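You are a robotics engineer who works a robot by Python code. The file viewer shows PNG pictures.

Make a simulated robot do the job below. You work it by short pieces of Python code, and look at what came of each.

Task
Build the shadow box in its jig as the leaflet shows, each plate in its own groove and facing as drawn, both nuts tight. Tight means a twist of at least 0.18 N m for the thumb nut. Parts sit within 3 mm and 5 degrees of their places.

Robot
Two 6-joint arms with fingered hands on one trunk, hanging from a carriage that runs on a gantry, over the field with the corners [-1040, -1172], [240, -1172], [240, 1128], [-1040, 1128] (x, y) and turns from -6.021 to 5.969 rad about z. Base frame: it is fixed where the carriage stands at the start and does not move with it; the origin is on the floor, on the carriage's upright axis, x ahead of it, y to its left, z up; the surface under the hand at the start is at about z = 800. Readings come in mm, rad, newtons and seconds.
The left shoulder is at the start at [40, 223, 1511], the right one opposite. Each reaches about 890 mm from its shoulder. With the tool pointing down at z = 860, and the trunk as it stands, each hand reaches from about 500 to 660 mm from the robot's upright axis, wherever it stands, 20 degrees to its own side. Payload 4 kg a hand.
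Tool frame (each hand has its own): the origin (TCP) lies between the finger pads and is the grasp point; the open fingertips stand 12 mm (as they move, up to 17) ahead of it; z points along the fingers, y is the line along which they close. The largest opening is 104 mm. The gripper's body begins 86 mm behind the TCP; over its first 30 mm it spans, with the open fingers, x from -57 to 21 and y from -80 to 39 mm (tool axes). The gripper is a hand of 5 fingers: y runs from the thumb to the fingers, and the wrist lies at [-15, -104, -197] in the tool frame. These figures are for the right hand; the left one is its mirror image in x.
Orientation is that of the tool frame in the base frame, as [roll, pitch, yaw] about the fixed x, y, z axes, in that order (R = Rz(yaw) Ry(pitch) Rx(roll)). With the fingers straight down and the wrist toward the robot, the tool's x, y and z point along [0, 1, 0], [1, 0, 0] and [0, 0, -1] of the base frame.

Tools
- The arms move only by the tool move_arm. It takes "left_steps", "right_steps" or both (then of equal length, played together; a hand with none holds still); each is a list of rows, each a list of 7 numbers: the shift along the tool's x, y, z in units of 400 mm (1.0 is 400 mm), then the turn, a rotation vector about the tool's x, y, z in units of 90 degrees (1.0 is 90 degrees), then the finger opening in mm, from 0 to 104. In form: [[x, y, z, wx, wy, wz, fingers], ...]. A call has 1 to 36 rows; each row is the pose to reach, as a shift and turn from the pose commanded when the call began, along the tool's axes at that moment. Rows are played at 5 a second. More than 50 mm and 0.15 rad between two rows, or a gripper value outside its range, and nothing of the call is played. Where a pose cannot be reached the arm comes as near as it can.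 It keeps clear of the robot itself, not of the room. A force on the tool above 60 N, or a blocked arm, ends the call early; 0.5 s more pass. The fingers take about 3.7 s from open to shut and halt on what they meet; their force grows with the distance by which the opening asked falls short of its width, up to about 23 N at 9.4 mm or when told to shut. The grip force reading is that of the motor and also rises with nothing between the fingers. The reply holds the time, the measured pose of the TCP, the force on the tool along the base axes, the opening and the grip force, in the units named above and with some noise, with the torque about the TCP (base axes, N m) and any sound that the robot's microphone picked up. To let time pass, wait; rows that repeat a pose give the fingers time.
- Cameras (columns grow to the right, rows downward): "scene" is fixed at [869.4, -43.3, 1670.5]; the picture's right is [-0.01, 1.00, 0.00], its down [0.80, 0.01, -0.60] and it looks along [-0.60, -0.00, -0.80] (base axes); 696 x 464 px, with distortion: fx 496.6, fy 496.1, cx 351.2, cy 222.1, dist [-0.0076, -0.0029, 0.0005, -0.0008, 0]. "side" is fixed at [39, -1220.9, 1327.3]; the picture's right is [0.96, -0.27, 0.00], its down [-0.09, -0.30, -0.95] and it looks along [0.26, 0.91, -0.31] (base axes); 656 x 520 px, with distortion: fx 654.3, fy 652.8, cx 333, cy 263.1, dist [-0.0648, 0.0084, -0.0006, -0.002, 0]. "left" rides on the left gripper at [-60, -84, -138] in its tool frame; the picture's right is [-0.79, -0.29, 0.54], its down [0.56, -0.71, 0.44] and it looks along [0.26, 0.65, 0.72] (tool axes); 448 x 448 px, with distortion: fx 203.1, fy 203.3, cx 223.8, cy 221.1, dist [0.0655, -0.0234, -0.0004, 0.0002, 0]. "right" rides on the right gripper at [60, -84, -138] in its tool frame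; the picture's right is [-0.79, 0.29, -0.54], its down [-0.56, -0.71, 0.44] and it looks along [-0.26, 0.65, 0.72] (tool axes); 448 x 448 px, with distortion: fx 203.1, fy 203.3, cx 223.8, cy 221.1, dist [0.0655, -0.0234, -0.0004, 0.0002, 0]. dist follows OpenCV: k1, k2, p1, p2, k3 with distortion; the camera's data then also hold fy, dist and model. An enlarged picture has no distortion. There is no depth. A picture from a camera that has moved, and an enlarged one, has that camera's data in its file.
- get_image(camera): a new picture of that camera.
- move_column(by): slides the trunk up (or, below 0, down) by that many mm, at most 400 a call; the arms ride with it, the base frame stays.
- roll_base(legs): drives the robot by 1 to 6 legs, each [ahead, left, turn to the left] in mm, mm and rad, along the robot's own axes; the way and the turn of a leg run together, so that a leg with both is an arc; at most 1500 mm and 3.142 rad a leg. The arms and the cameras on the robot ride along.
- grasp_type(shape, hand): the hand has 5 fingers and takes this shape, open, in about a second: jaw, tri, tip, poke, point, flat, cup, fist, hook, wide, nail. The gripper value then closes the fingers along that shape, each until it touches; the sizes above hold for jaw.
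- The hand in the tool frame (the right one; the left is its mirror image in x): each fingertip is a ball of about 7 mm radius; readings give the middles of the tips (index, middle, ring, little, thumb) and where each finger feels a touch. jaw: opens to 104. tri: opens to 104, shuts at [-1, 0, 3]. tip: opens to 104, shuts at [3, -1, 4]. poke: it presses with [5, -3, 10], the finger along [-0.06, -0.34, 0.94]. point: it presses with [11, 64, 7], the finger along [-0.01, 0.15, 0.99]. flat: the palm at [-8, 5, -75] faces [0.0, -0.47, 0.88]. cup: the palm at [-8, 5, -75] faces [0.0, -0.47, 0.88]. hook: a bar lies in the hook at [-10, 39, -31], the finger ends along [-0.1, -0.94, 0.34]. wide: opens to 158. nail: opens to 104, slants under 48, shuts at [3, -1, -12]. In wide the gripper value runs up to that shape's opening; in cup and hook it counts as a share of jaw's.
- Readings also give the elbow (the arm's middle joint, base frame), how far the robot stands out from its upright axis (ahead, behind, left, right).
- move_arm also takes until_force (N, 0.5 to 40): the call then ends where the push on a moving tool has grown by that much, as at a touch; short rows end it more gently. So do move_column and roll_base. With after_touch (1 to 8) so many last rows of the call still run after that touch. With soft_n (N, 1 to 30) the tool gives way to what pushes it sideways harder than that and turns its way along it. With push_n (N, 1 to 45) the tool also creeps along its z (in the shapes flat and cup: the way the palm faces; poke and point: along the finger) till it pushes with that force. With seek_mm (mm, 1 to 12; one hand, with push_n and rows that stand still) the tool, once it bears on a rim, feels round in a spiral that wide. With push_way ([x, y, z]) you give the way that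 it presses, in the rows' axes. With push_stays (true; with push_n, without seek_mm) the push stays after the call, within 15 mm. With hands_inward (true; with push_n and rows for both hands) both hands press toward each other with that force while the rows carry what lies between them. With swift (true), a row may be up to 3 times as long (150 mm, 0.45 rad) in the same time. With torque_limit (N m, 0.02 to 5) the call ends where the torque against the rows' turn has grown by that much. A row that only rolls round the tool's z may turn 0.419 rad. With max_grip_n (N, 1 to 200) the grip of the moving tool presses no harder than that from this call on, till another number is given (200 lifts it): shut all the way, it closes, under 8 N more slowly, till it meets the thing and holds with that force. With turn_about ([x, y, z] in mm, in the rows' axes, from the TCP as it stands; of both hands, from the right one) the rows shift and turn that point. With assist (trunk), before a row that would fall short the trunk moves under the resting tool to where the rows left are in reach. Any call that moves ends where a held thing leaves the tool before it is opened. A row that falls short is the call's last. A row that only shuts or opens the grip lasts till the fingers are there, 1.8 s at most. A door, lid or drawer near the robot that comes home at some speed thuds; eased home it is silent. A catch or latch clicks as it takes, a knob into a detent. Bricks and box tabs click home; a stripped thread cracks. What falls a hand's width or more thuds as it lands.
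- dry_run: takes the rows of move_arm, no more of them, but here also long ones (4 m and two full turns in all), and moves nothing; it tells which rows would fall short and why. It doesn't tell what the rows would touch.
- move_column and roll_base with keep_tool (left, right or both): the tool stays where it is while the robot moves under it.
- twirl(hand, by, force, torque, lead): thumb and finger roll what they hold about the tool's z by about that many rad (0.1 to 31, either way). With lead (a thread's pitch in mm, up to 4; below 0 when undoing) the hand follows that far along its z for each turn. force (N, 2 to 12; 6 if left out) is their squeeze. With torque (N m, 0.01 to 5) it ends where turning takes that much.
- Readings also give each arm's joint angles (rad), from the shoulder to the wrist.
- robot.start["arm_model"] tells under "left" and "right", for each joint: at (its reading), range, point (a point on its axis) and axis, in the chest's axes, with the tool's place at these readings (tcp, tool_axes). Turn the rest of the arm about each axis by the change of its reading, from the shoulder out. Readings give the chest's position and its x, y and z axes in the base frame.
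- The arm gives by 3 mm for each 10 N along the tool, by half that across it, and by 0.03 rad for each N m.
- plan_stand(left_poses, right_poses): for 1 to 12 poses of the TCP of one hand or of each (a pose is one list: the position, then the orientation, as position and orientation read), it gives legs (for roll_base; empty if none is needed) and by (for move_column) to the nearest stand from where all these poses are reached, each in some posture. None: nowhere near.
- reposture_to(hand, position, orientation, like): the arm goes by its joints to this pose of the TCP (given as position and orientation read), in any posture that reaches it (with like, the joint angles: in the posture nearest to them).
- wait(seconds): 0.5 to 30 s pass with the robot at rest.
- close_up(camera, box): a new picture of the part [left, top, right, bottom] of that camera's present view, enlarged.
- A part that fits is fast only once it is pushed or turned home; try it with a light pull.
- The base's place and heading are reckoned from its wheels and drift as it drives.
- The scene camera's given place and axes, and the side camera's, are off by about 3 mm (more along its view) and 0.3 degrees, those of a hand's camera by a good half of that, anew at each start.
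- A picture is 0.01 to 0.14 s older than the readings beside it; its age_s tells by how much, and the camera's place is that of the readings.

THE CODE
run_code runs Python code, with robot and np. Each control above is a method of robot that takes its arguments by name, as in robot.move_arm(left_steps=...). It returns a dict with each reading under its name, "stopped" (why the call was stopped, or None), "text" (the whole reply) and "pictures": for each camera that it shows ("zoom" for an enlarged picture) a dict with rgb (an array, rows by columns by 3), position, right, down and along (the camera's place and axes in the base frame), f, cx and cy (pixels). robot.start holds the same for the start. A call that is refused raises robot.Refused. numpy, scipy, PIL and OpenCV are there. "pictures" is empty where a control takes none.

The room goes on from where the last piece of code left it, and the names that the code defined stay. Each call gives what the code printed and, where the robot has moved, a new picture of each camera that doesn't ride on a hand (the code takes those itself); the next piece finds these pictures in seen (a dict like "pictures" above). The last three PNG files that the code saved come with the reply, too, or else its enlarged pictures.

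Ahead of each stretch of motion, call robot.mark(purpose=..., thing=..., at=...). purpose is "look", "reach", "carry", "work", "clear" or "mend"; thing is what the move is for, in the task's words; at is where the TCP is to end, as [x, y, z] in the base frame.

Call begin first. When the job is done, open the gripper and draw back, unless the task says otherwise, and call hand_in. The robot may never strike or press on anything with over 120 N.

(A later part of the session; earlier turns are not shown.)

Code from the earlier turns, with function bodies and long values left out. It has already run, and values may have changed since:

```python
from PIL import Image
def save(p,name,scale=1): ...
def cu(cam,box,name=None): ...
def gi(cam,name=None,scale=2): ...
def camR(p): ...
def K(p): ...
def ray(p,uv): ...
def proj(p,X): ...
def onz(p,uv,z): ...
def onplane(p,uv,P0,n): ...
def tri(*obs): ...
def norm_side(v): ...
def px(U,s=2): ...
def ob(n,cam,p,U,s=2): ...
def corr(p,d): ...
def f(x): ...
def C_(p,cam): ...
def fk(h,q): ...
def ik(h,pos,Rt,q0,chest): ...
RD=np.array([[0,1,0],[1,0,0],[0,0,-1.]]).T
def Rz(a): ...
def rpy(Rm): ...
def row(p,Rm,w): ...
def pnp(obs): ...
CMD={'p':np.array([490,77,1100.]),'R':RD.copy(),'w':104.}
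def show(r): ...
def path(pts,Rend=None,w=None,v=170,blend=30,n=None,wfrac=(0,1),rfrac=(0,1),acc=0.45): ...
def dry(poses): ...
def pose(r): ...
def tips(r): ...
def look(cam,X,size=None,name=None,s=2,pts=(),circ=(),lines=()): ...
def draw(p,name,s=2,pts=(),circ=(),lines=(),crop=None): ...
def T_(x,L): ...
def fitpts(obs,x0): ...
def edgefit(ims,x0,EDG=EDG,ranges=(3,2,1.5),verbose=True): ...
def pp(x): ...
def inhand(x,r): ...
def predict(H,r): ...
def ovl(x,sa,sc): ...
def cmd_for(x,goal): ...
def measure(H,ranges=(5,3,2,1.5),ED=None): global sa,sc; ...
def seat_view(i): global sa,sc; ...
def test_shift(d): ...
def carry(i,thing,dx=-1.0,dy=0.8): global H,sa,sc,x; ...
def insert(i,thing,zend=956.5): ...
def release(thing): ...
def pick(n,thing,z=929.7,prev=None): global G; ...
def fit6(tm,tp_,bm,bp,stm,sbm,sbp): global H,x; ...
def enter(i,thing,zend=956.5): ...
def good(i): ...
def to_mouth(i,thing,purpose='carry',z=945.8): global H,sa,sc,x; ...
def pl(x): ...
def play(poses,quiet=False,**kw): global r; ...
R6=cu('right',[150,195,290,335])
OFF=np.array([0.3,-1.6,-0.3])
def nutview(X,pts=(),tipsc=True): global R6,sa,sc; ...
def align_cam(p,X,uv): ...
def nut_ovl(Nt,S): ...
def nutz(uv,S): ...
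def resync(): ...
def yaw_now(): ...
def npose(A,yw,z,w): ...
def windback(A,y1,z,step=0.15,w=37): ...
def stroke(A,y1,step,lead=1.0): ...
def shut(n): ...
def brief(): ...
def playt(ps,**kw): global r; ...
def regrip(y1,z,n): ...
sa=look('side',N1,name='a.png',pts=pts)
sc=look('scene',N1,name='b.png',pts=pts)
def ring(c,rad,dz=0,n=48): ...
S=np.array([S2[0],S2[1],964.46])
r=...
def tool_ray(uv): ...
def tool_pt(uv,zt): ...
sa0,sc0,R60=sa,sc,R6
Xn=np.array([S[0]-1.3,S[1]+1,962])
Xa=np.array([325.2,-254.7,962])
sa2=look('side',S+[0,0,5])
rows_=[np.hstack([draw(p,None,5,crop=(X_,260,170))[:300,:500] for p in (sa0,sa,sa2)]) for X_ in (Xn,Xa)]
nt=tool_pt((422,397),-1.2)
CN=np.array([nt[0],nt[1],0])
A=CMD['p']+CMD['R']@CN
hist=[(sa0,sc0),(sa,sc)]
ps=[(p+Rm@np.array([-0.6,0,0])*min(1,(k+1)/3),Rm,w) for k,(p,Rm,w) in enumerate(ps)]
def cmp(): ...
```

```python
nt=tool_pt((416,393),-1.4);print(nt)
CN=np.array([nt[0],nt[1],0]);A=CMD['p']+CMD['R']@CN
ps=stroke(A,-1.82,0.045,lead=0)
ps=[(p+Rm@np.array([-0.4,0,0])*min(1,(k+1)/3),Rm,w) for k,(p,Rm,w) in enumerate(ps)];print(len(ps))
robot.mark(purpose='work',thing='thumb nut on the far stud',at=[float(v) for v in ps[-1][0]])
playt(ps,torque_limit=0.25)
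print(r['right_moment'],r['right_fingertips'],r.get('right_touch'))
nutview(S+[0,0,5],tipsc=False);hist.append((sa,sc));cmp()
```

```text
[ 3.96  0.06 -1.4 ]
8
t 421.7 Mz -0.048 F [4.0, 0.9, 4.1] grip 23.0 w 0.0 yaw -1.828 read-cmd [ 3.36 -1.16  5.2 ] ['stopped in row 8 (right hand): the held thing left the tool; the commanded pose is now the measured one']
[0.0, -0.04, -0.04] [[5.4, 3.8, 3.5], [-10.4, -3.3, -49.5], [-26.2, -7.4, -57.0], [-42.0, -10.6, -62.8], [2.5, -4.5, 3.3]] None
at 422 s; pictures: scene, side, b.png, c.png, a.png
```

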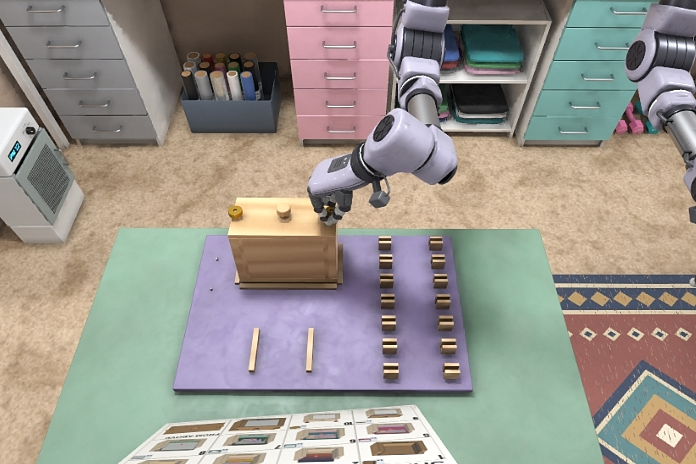

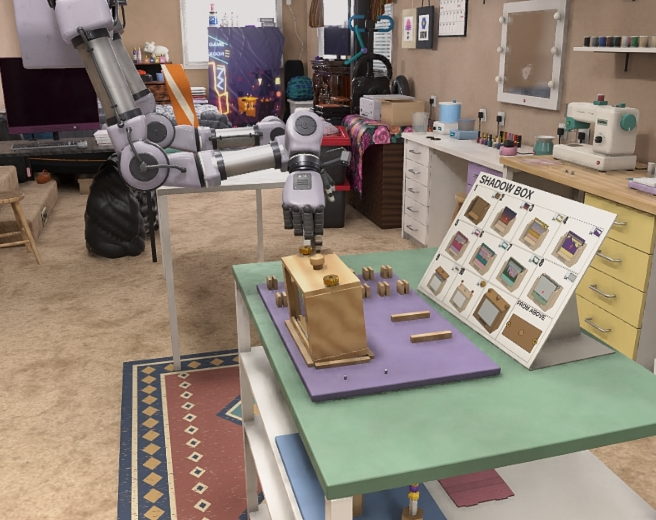

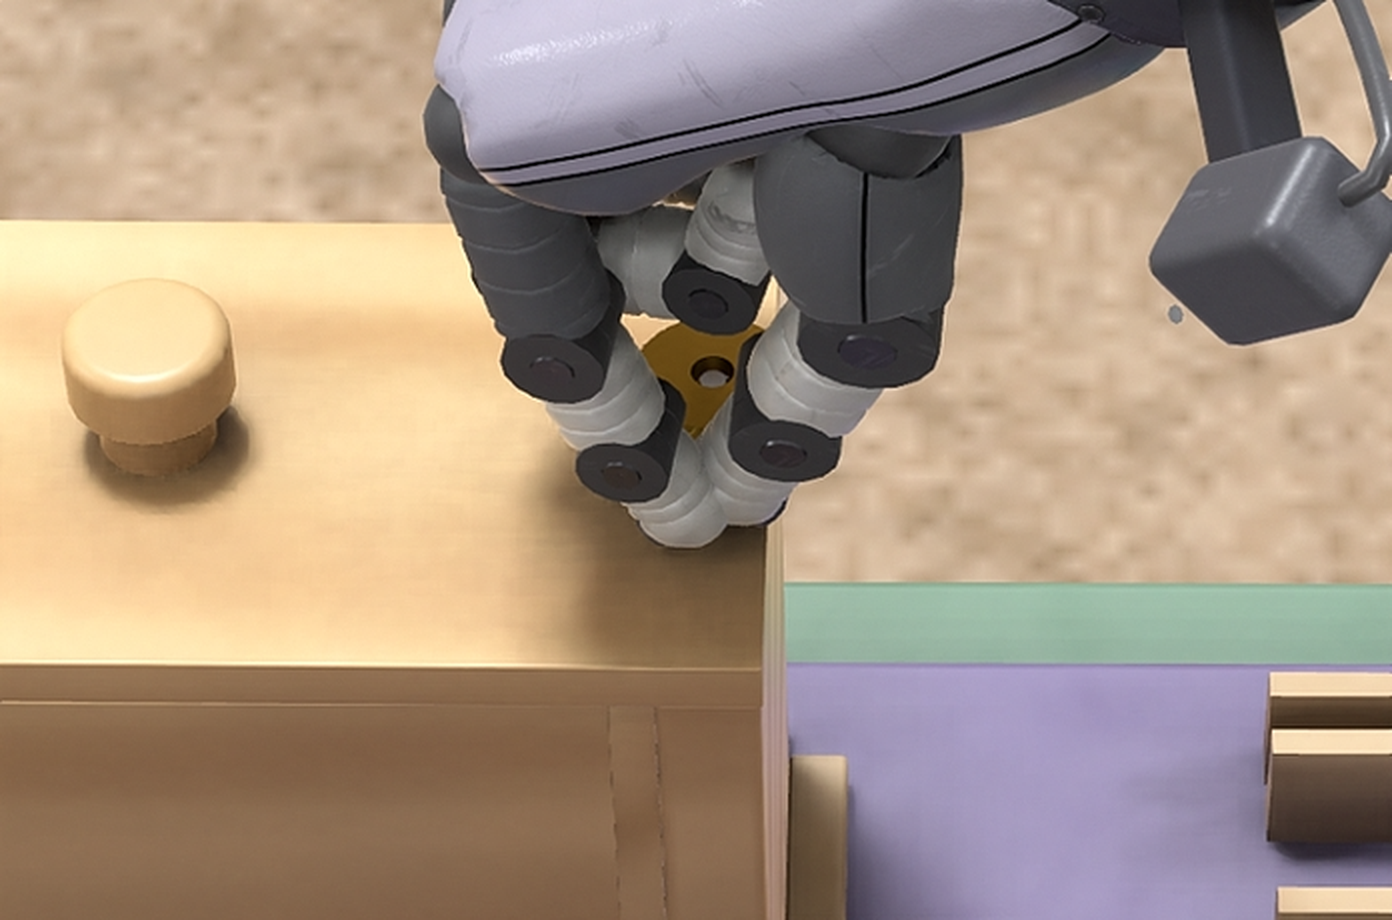

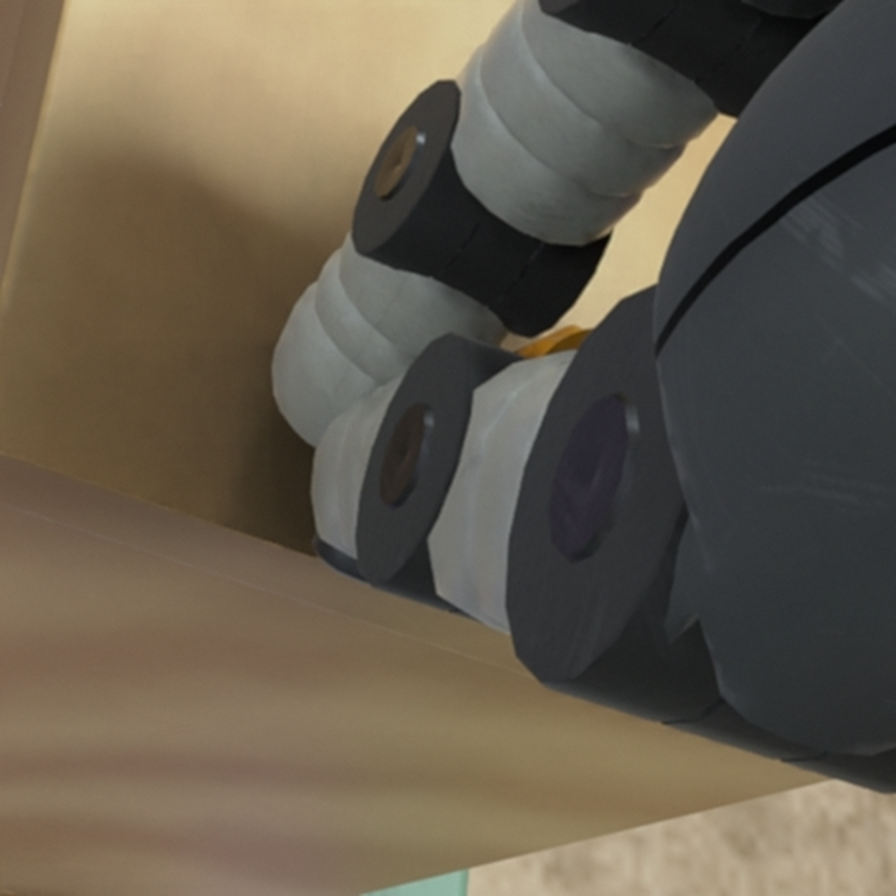

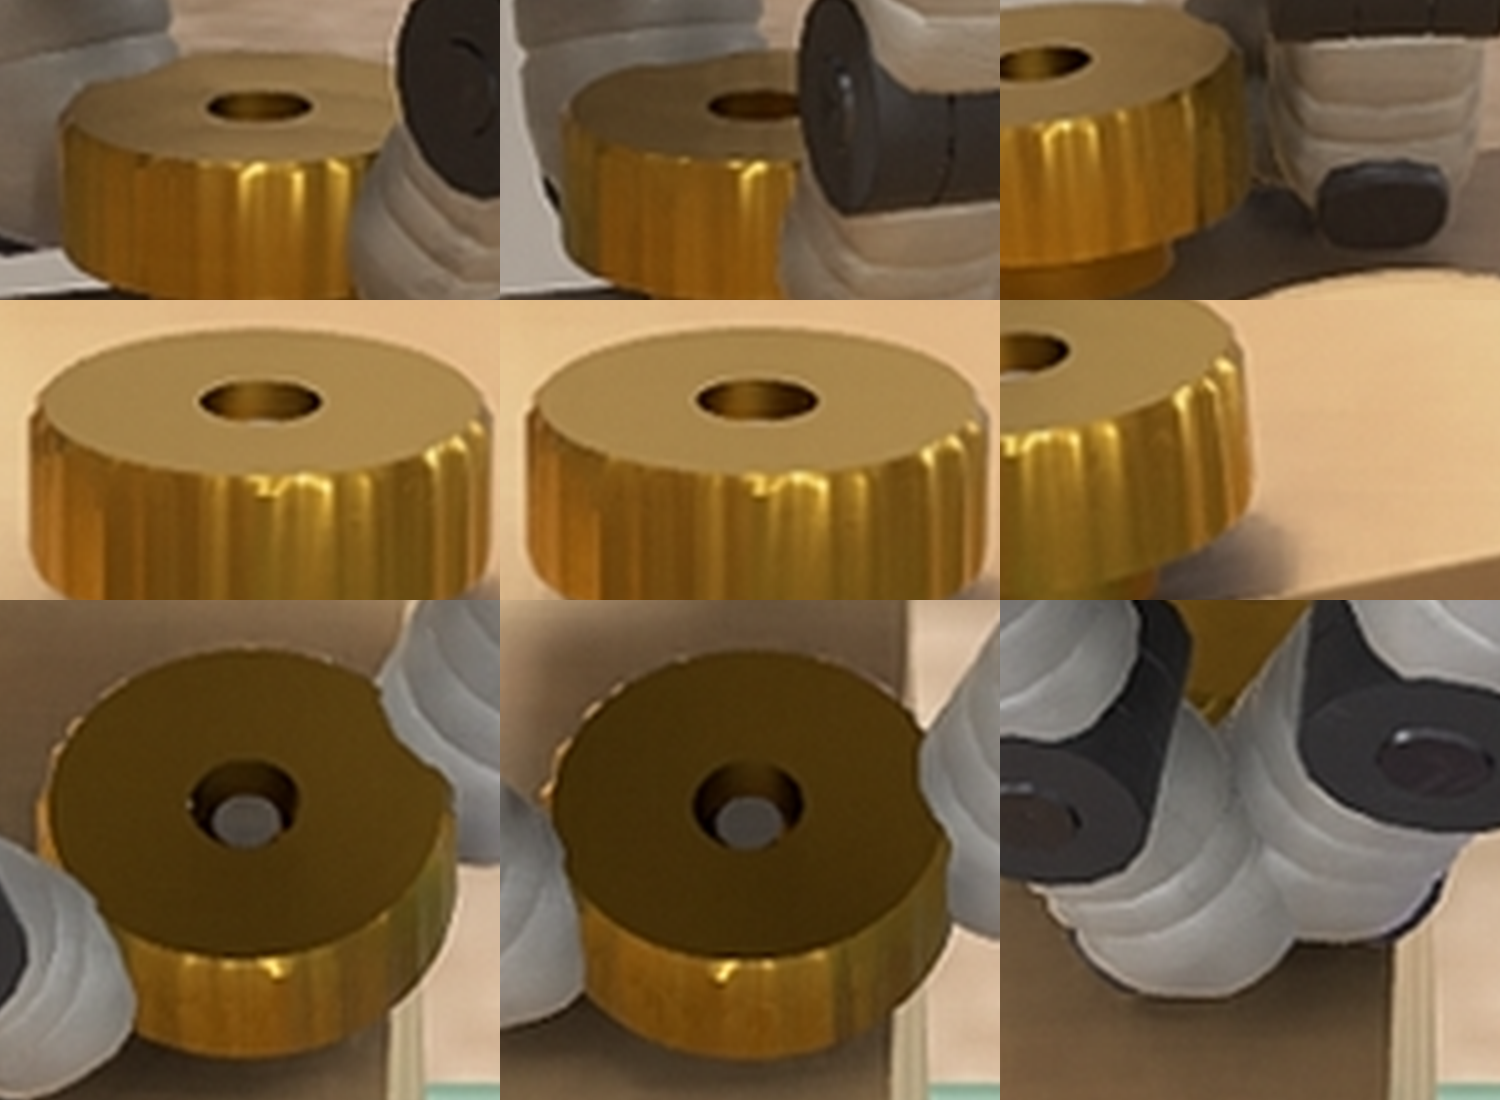

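```python
print(r['text'])
s1=look('side',np.array([325,-262,840.]),size=1.3,name='a.png')
s2=look('side',S+[0,0,5],name='b.png',circ=[(t+OFF,7) for t in tips(r)[[0,4]]])
s3=look('scene',np.array([375,-168,870.]),size=1.5,name='c.png')
```

```text
clock: 421.7
left_position: [480.1, 564.6, 912.0]
left_orientation: [3.14, 0.0, 1.572]
left_force: [-0.1, 0.2, 0.3]
left_moment: [0.01, 0.0, 0.02]
left_width: 103.6
left_grip_force: 0.1
left_shape: jaw
left_fingertips: [[-11.2, 58.2, 3.6], [10.8, 59.2, 4.0], [31.2, 58.7, 0.5], [54.2, 54.3, -17.8], [-0.1, -58.6, 2.8]]
left_joint angles: [0.295, -0.122, 0.0, 1.321, -0.14, -0.972, 0.038]
left_elbow: [62.9, 528.3, 1123.9]
right_position: [325.7, -79.8, 970.5]
right_orientation: [3.135, -0.027, -0.257]
right_force: [4.0, 0.9, 4.1]
right_moment: [0.0, -0.04, -0.04]
right_width: 0.0
right_grip_force: 23.0
right_shape: tip
right_fingertips: [[5.4, 3.8, 3.5], [-10.4, -3.3, -49.5], [-26.2, -7.4, -57.0], [-42.0, -10.6, -62.8], [2.5, -4.5, 3.3]]
right_joint angles: [0.187, 0.127, 0.0, 1.536, -0.532, -1.826, 1.695]
right_elbow: [30.8, 80.2, 1108.7]
right joints allow a turn about the tool's z of: [0.349, -3.665]
trunk travel left (down, up): [-614.0, 186.0]
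robot x, y, heading: [-104.2, 349.2, -0.003]
stands out: [661.0, 94.0, 285.0, 469.0]
chest position: [-104.2, 348.6, 1441.4]
chest axes: [[1.0, 0.0007, 0.0006], [-0.0007, 1.0, 0.0], [-0.0006, 0.0, 1.0]]
stopped in row 8 (right hand): the held thing left the tool; the commanded pose is now the measured one
at 422 s; pictures: a.png, b.png, c.png
```

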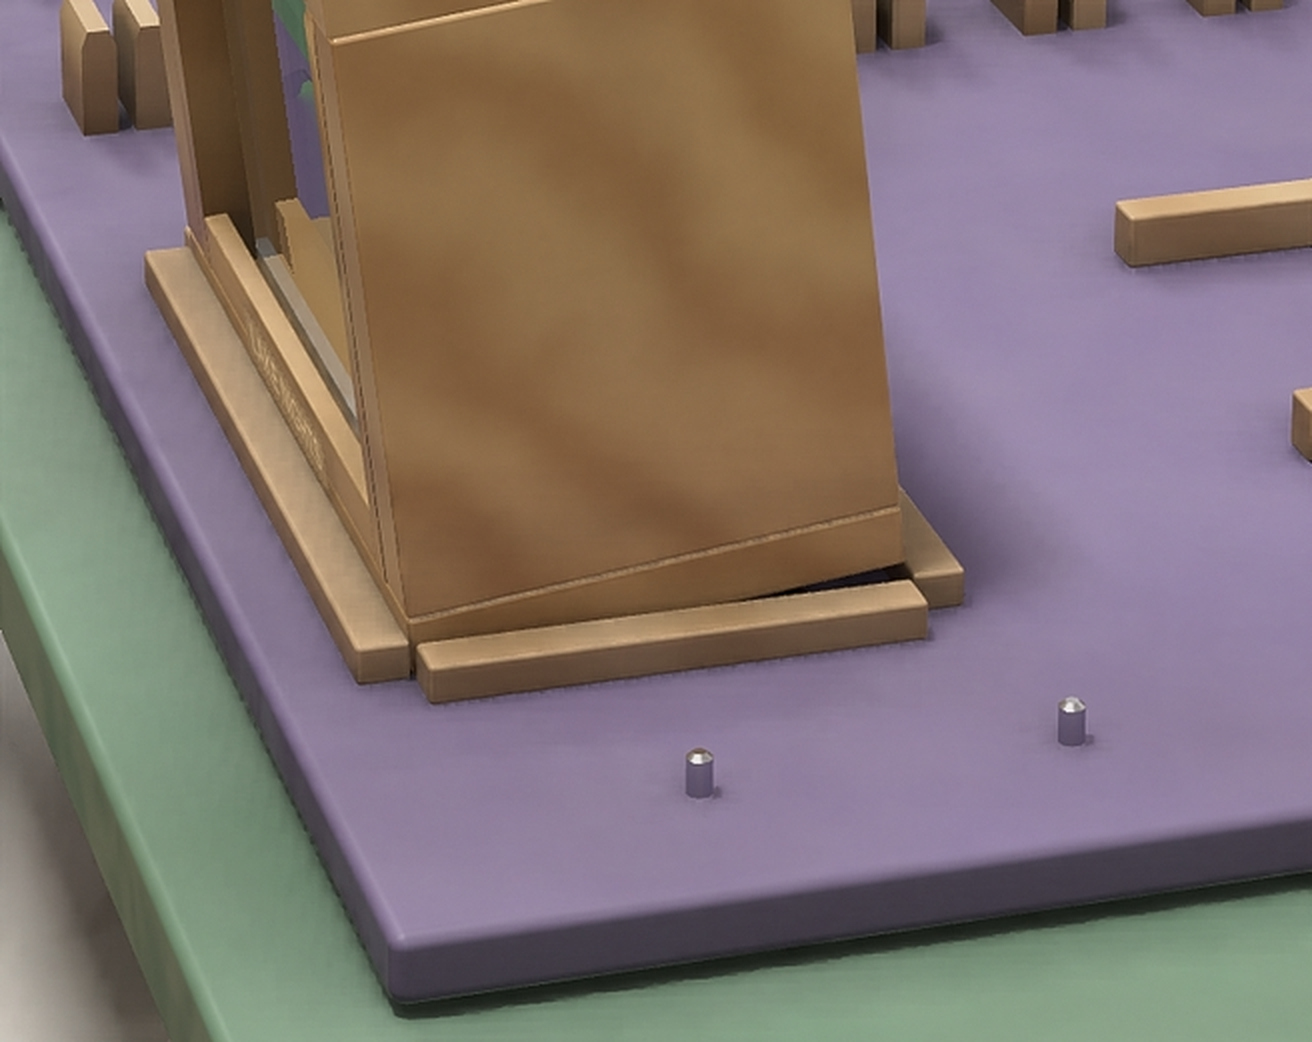

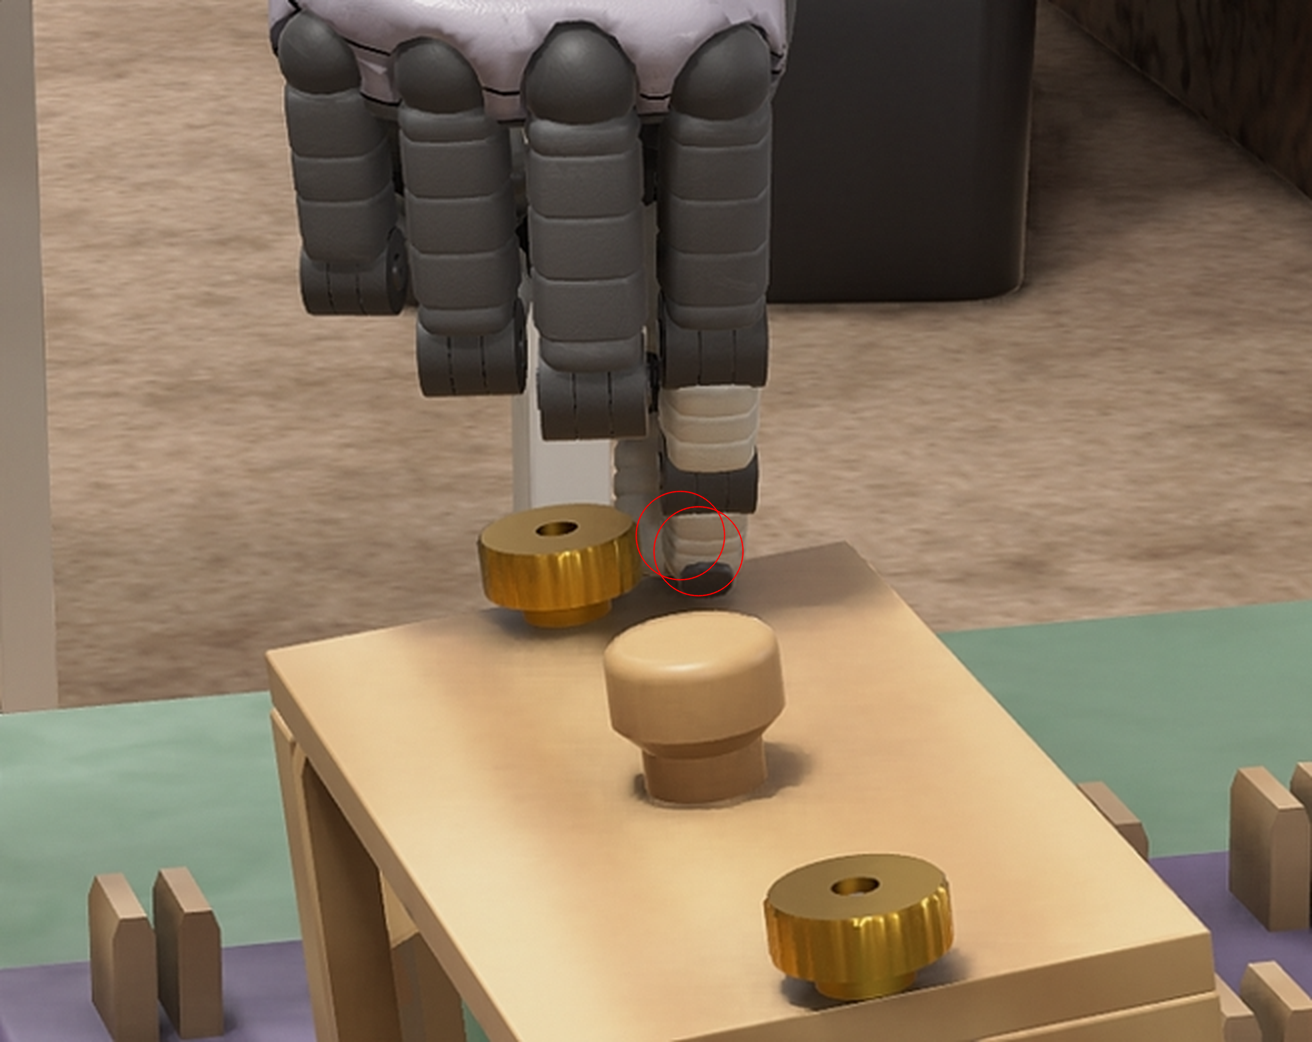

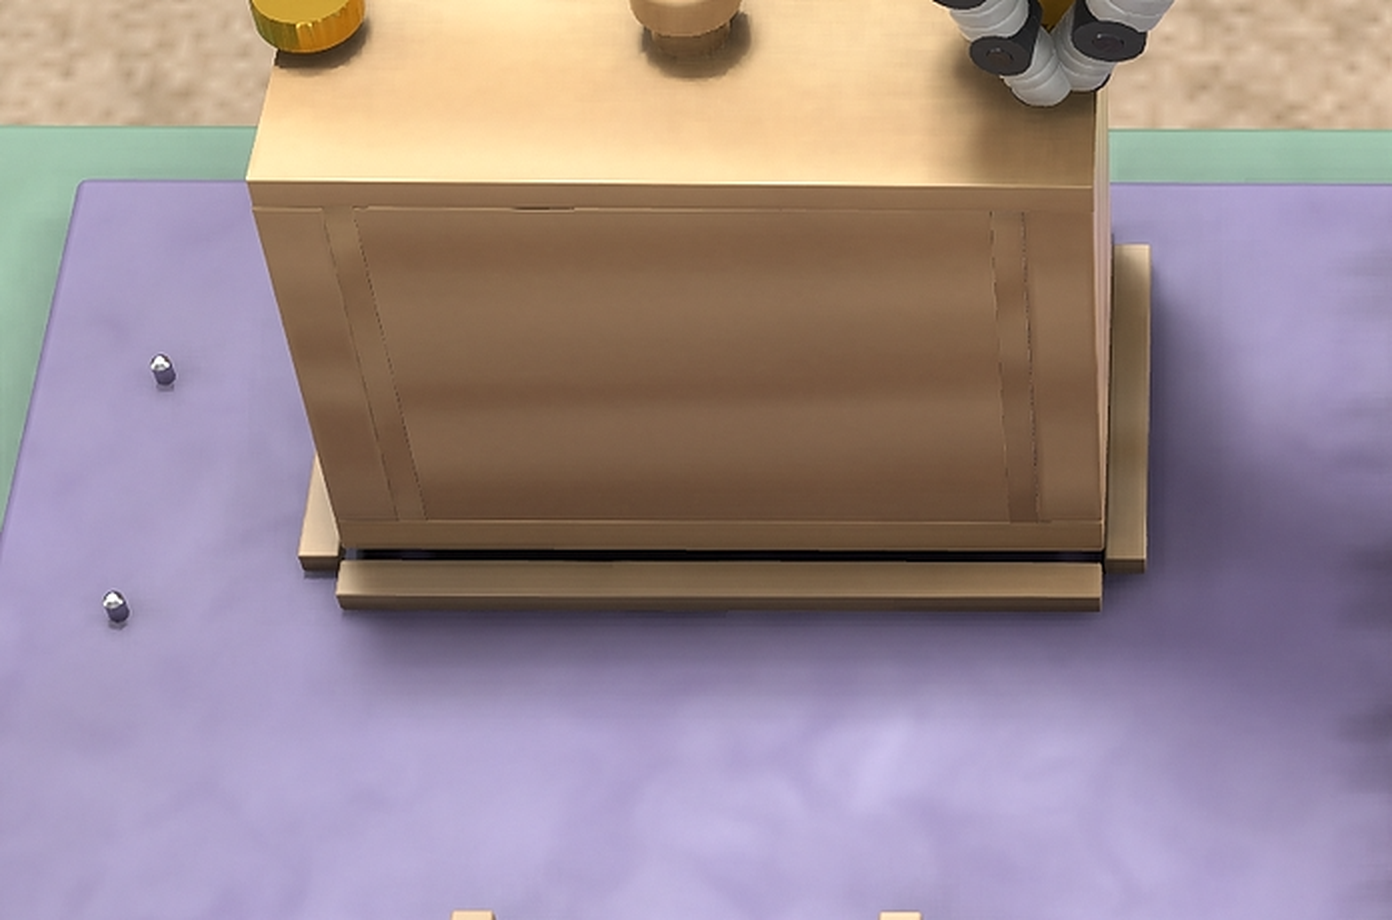

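```python
resync();CMD['w']=0;p0=CMD['p'].copy()
robot.mark(purpose='mend',thing='shadow box',at=[float(v) for v in p0+[23,-0.5,-3.5]])
ps=path([p0+[9,-0.3,-1.6],p0+[23,-0.5,-3.5]],v=11,blend=4);print(len(ps))
play(ps,quiet=True);brief()
s1=look('side',np.array([325,-262,840.]),size=1.3,name='a.png')
s2=look('side',S+[0,0,5],name='b.png',circ=[(t+OFF,7) for t in tips(r)[[0,4]]],pts=[[S[0],S[1]+1,966.24]])
s3=look('scene',np.array([375,-168,870.]),size=1.5,name='c.png')
```

```text
13
t 425.1 Mz 0.045 F [2.4, -1.9, 0.4] grip 3.3 w 0.0 yaw -1.828 read-cmd [-1.7 -2.1 -2.3] []
at 425 s; pictures: scene, side, a.png, b.png, c.png
```

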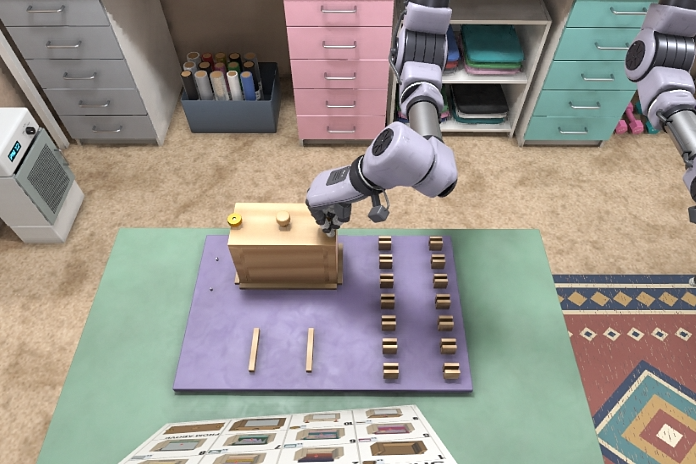

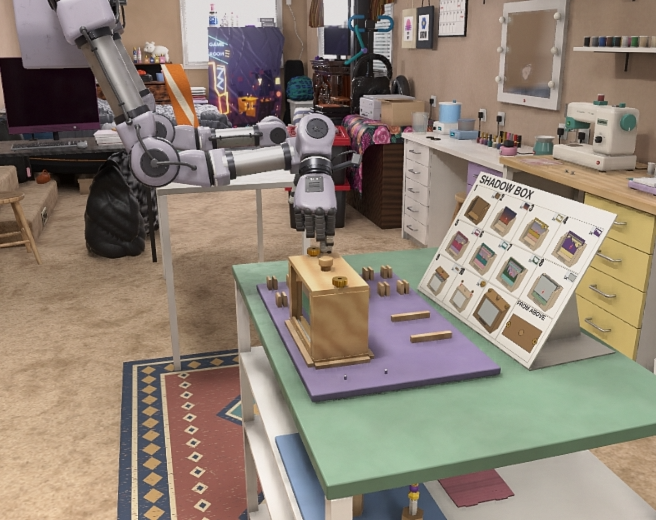

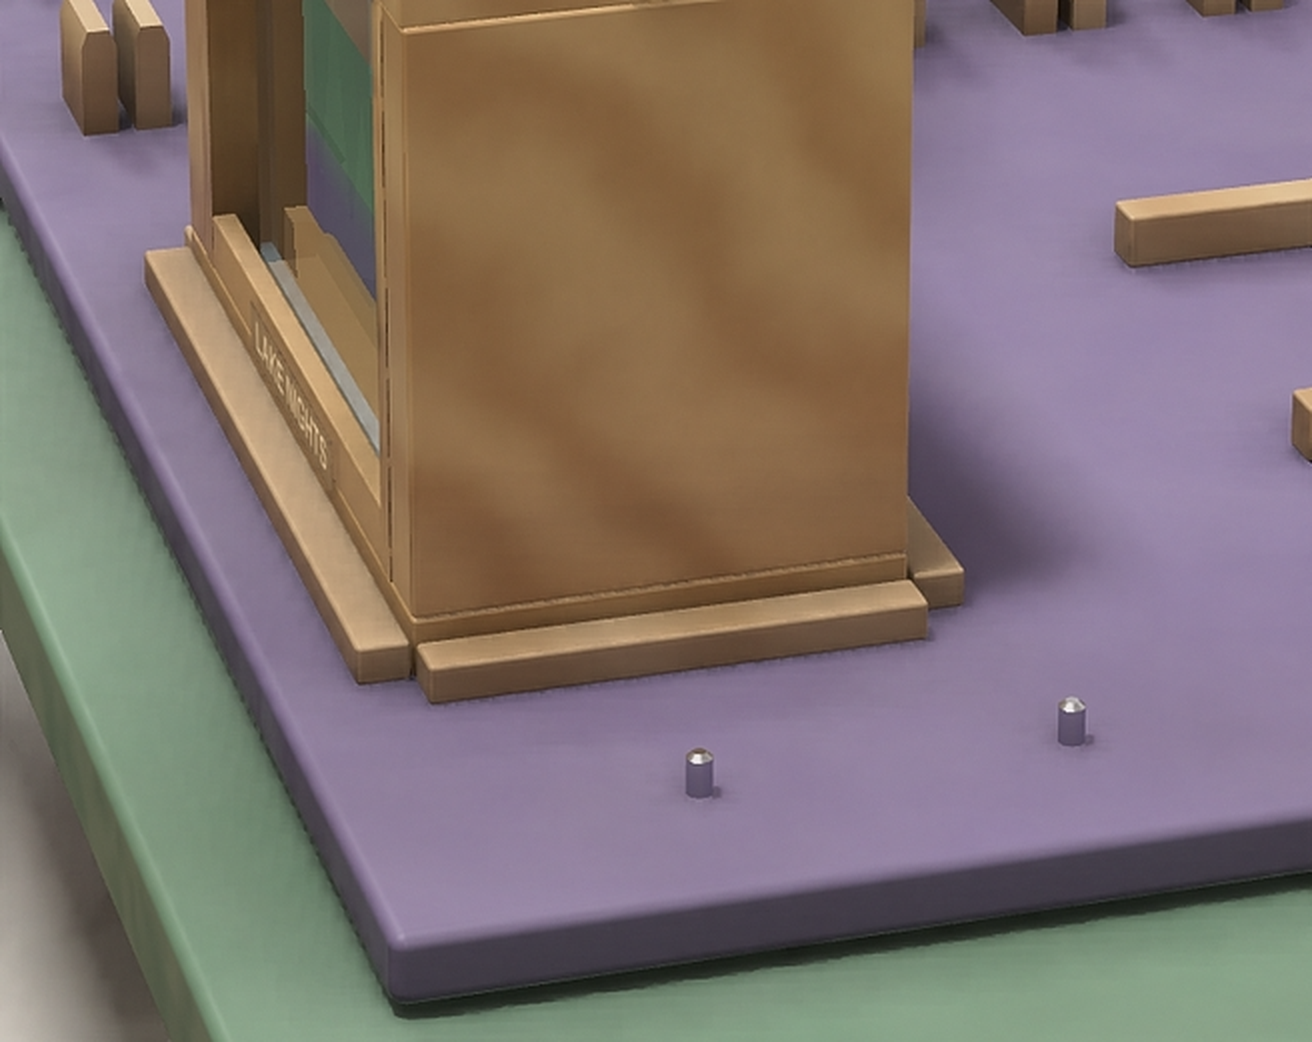

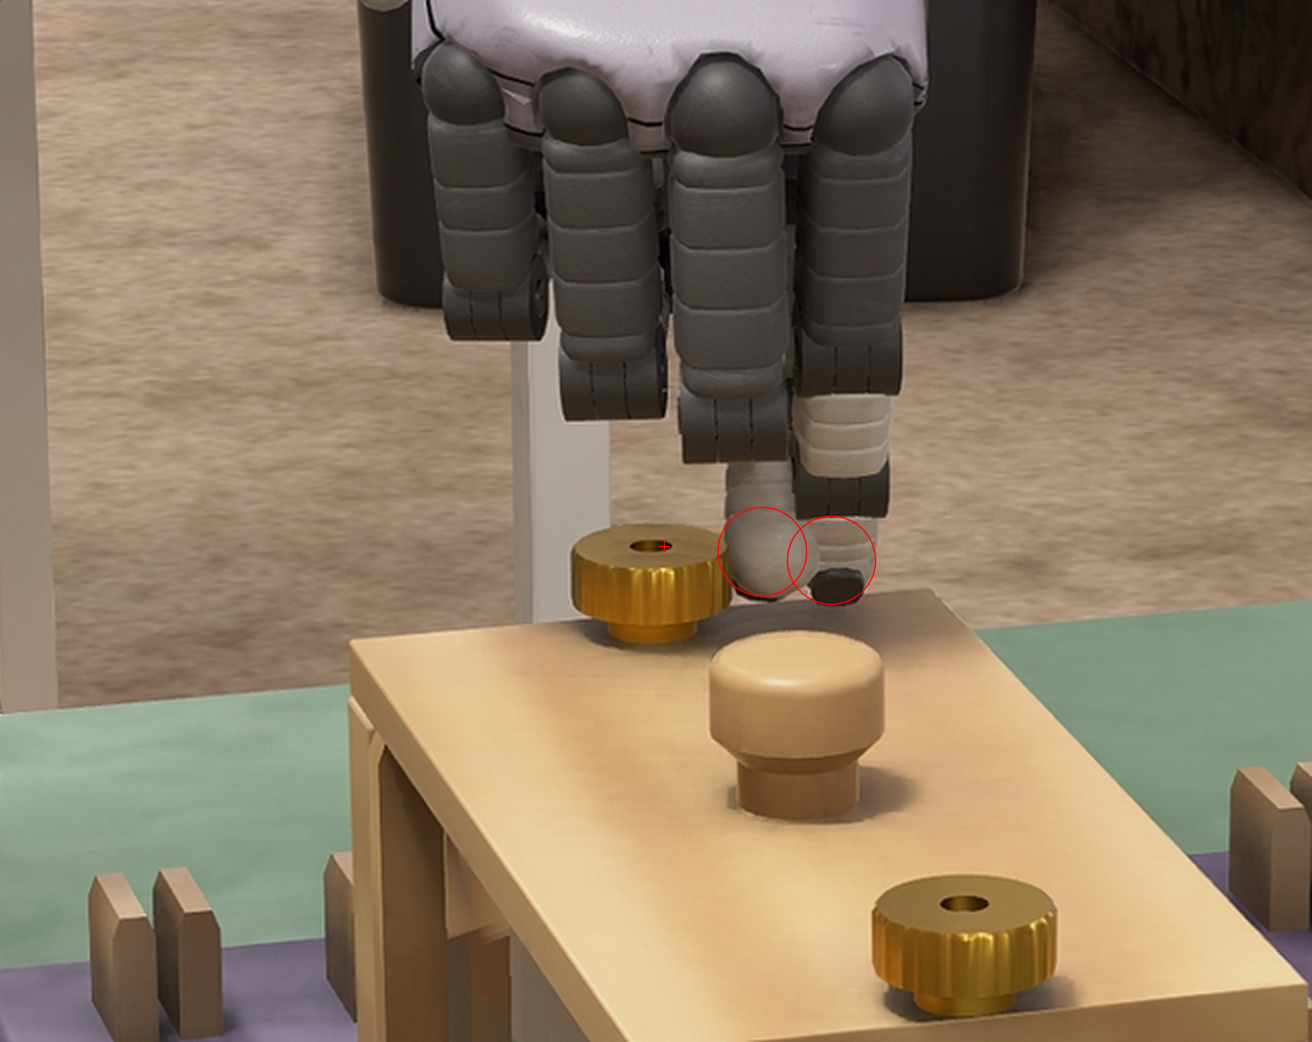

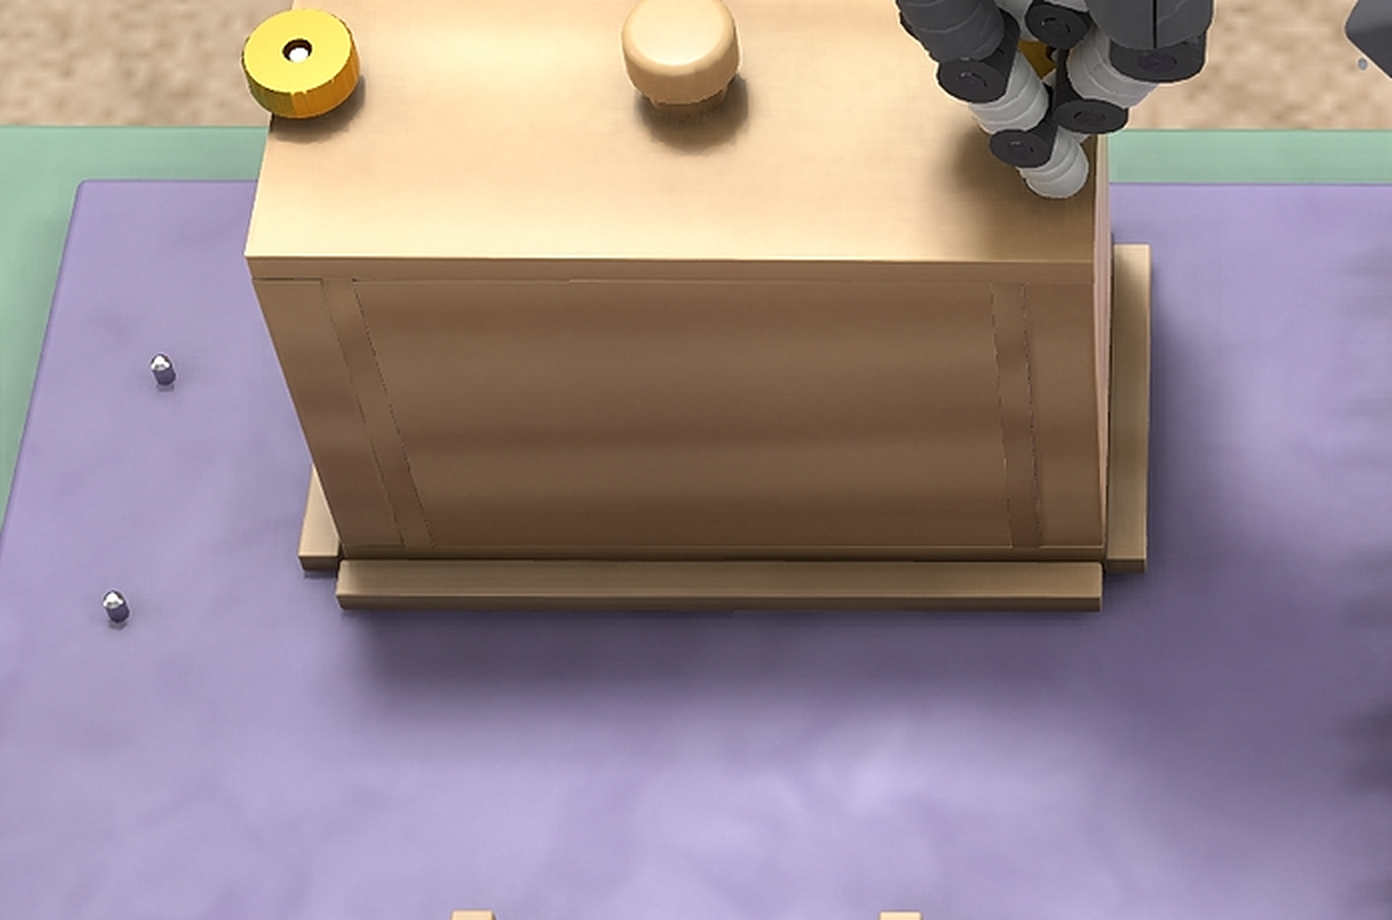

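```python
resync();CMD['w']=0;p0=CMD['p'].copy();print(p0,r['right_orientation'])
T=np.array([338,-81,1000.])
robot.mark(purpose='mend',thing='shadow box',at=[float(v) for v in T])
ps=path([p0+[7,0,3],p0+[6,0,24],T],Rend=Rz(-1.5)@RD,w=45,v=45,blend=[4,8],wfrac=(0.25,1),rfrac=(0.3,1));print(len(ps))
play(ps,quiet=True);brief();print(r['right_orientation'],r['right_fingertips'])
nutview(S+[0,0,5],tipsc=False,pts=[[S[0],S[1]+1,966.24]]);hist.append((sa,sc))
draw(sa,'c.png',2,pts=[[S[0],S[1]+1,966.24]])
hist=[hist[0],hist[1],hist[2],hist[-1]];cmp()
```

```text
[347.3 -84.  964.4] [3.134, -0.025, -0.256]
8
t 427.3 Mz -0.02 F [0.4, -0.1, 0.0] grip 0.0 w 20.8 yaw -1.5 read-cmd [-0.1  0.9  0.5] []
[3.14, 0.004, 0.071] [[7.0, 21.0, 4.7], [-10.2, -4.1, -47.5], [-25.8, -6.9, -55.4], [-41.8, -9.2, -61.9], [-0.7, -22.5, 3.2]]
at 428 s; pictures: scene, side, b.png, c.png, a.png
```

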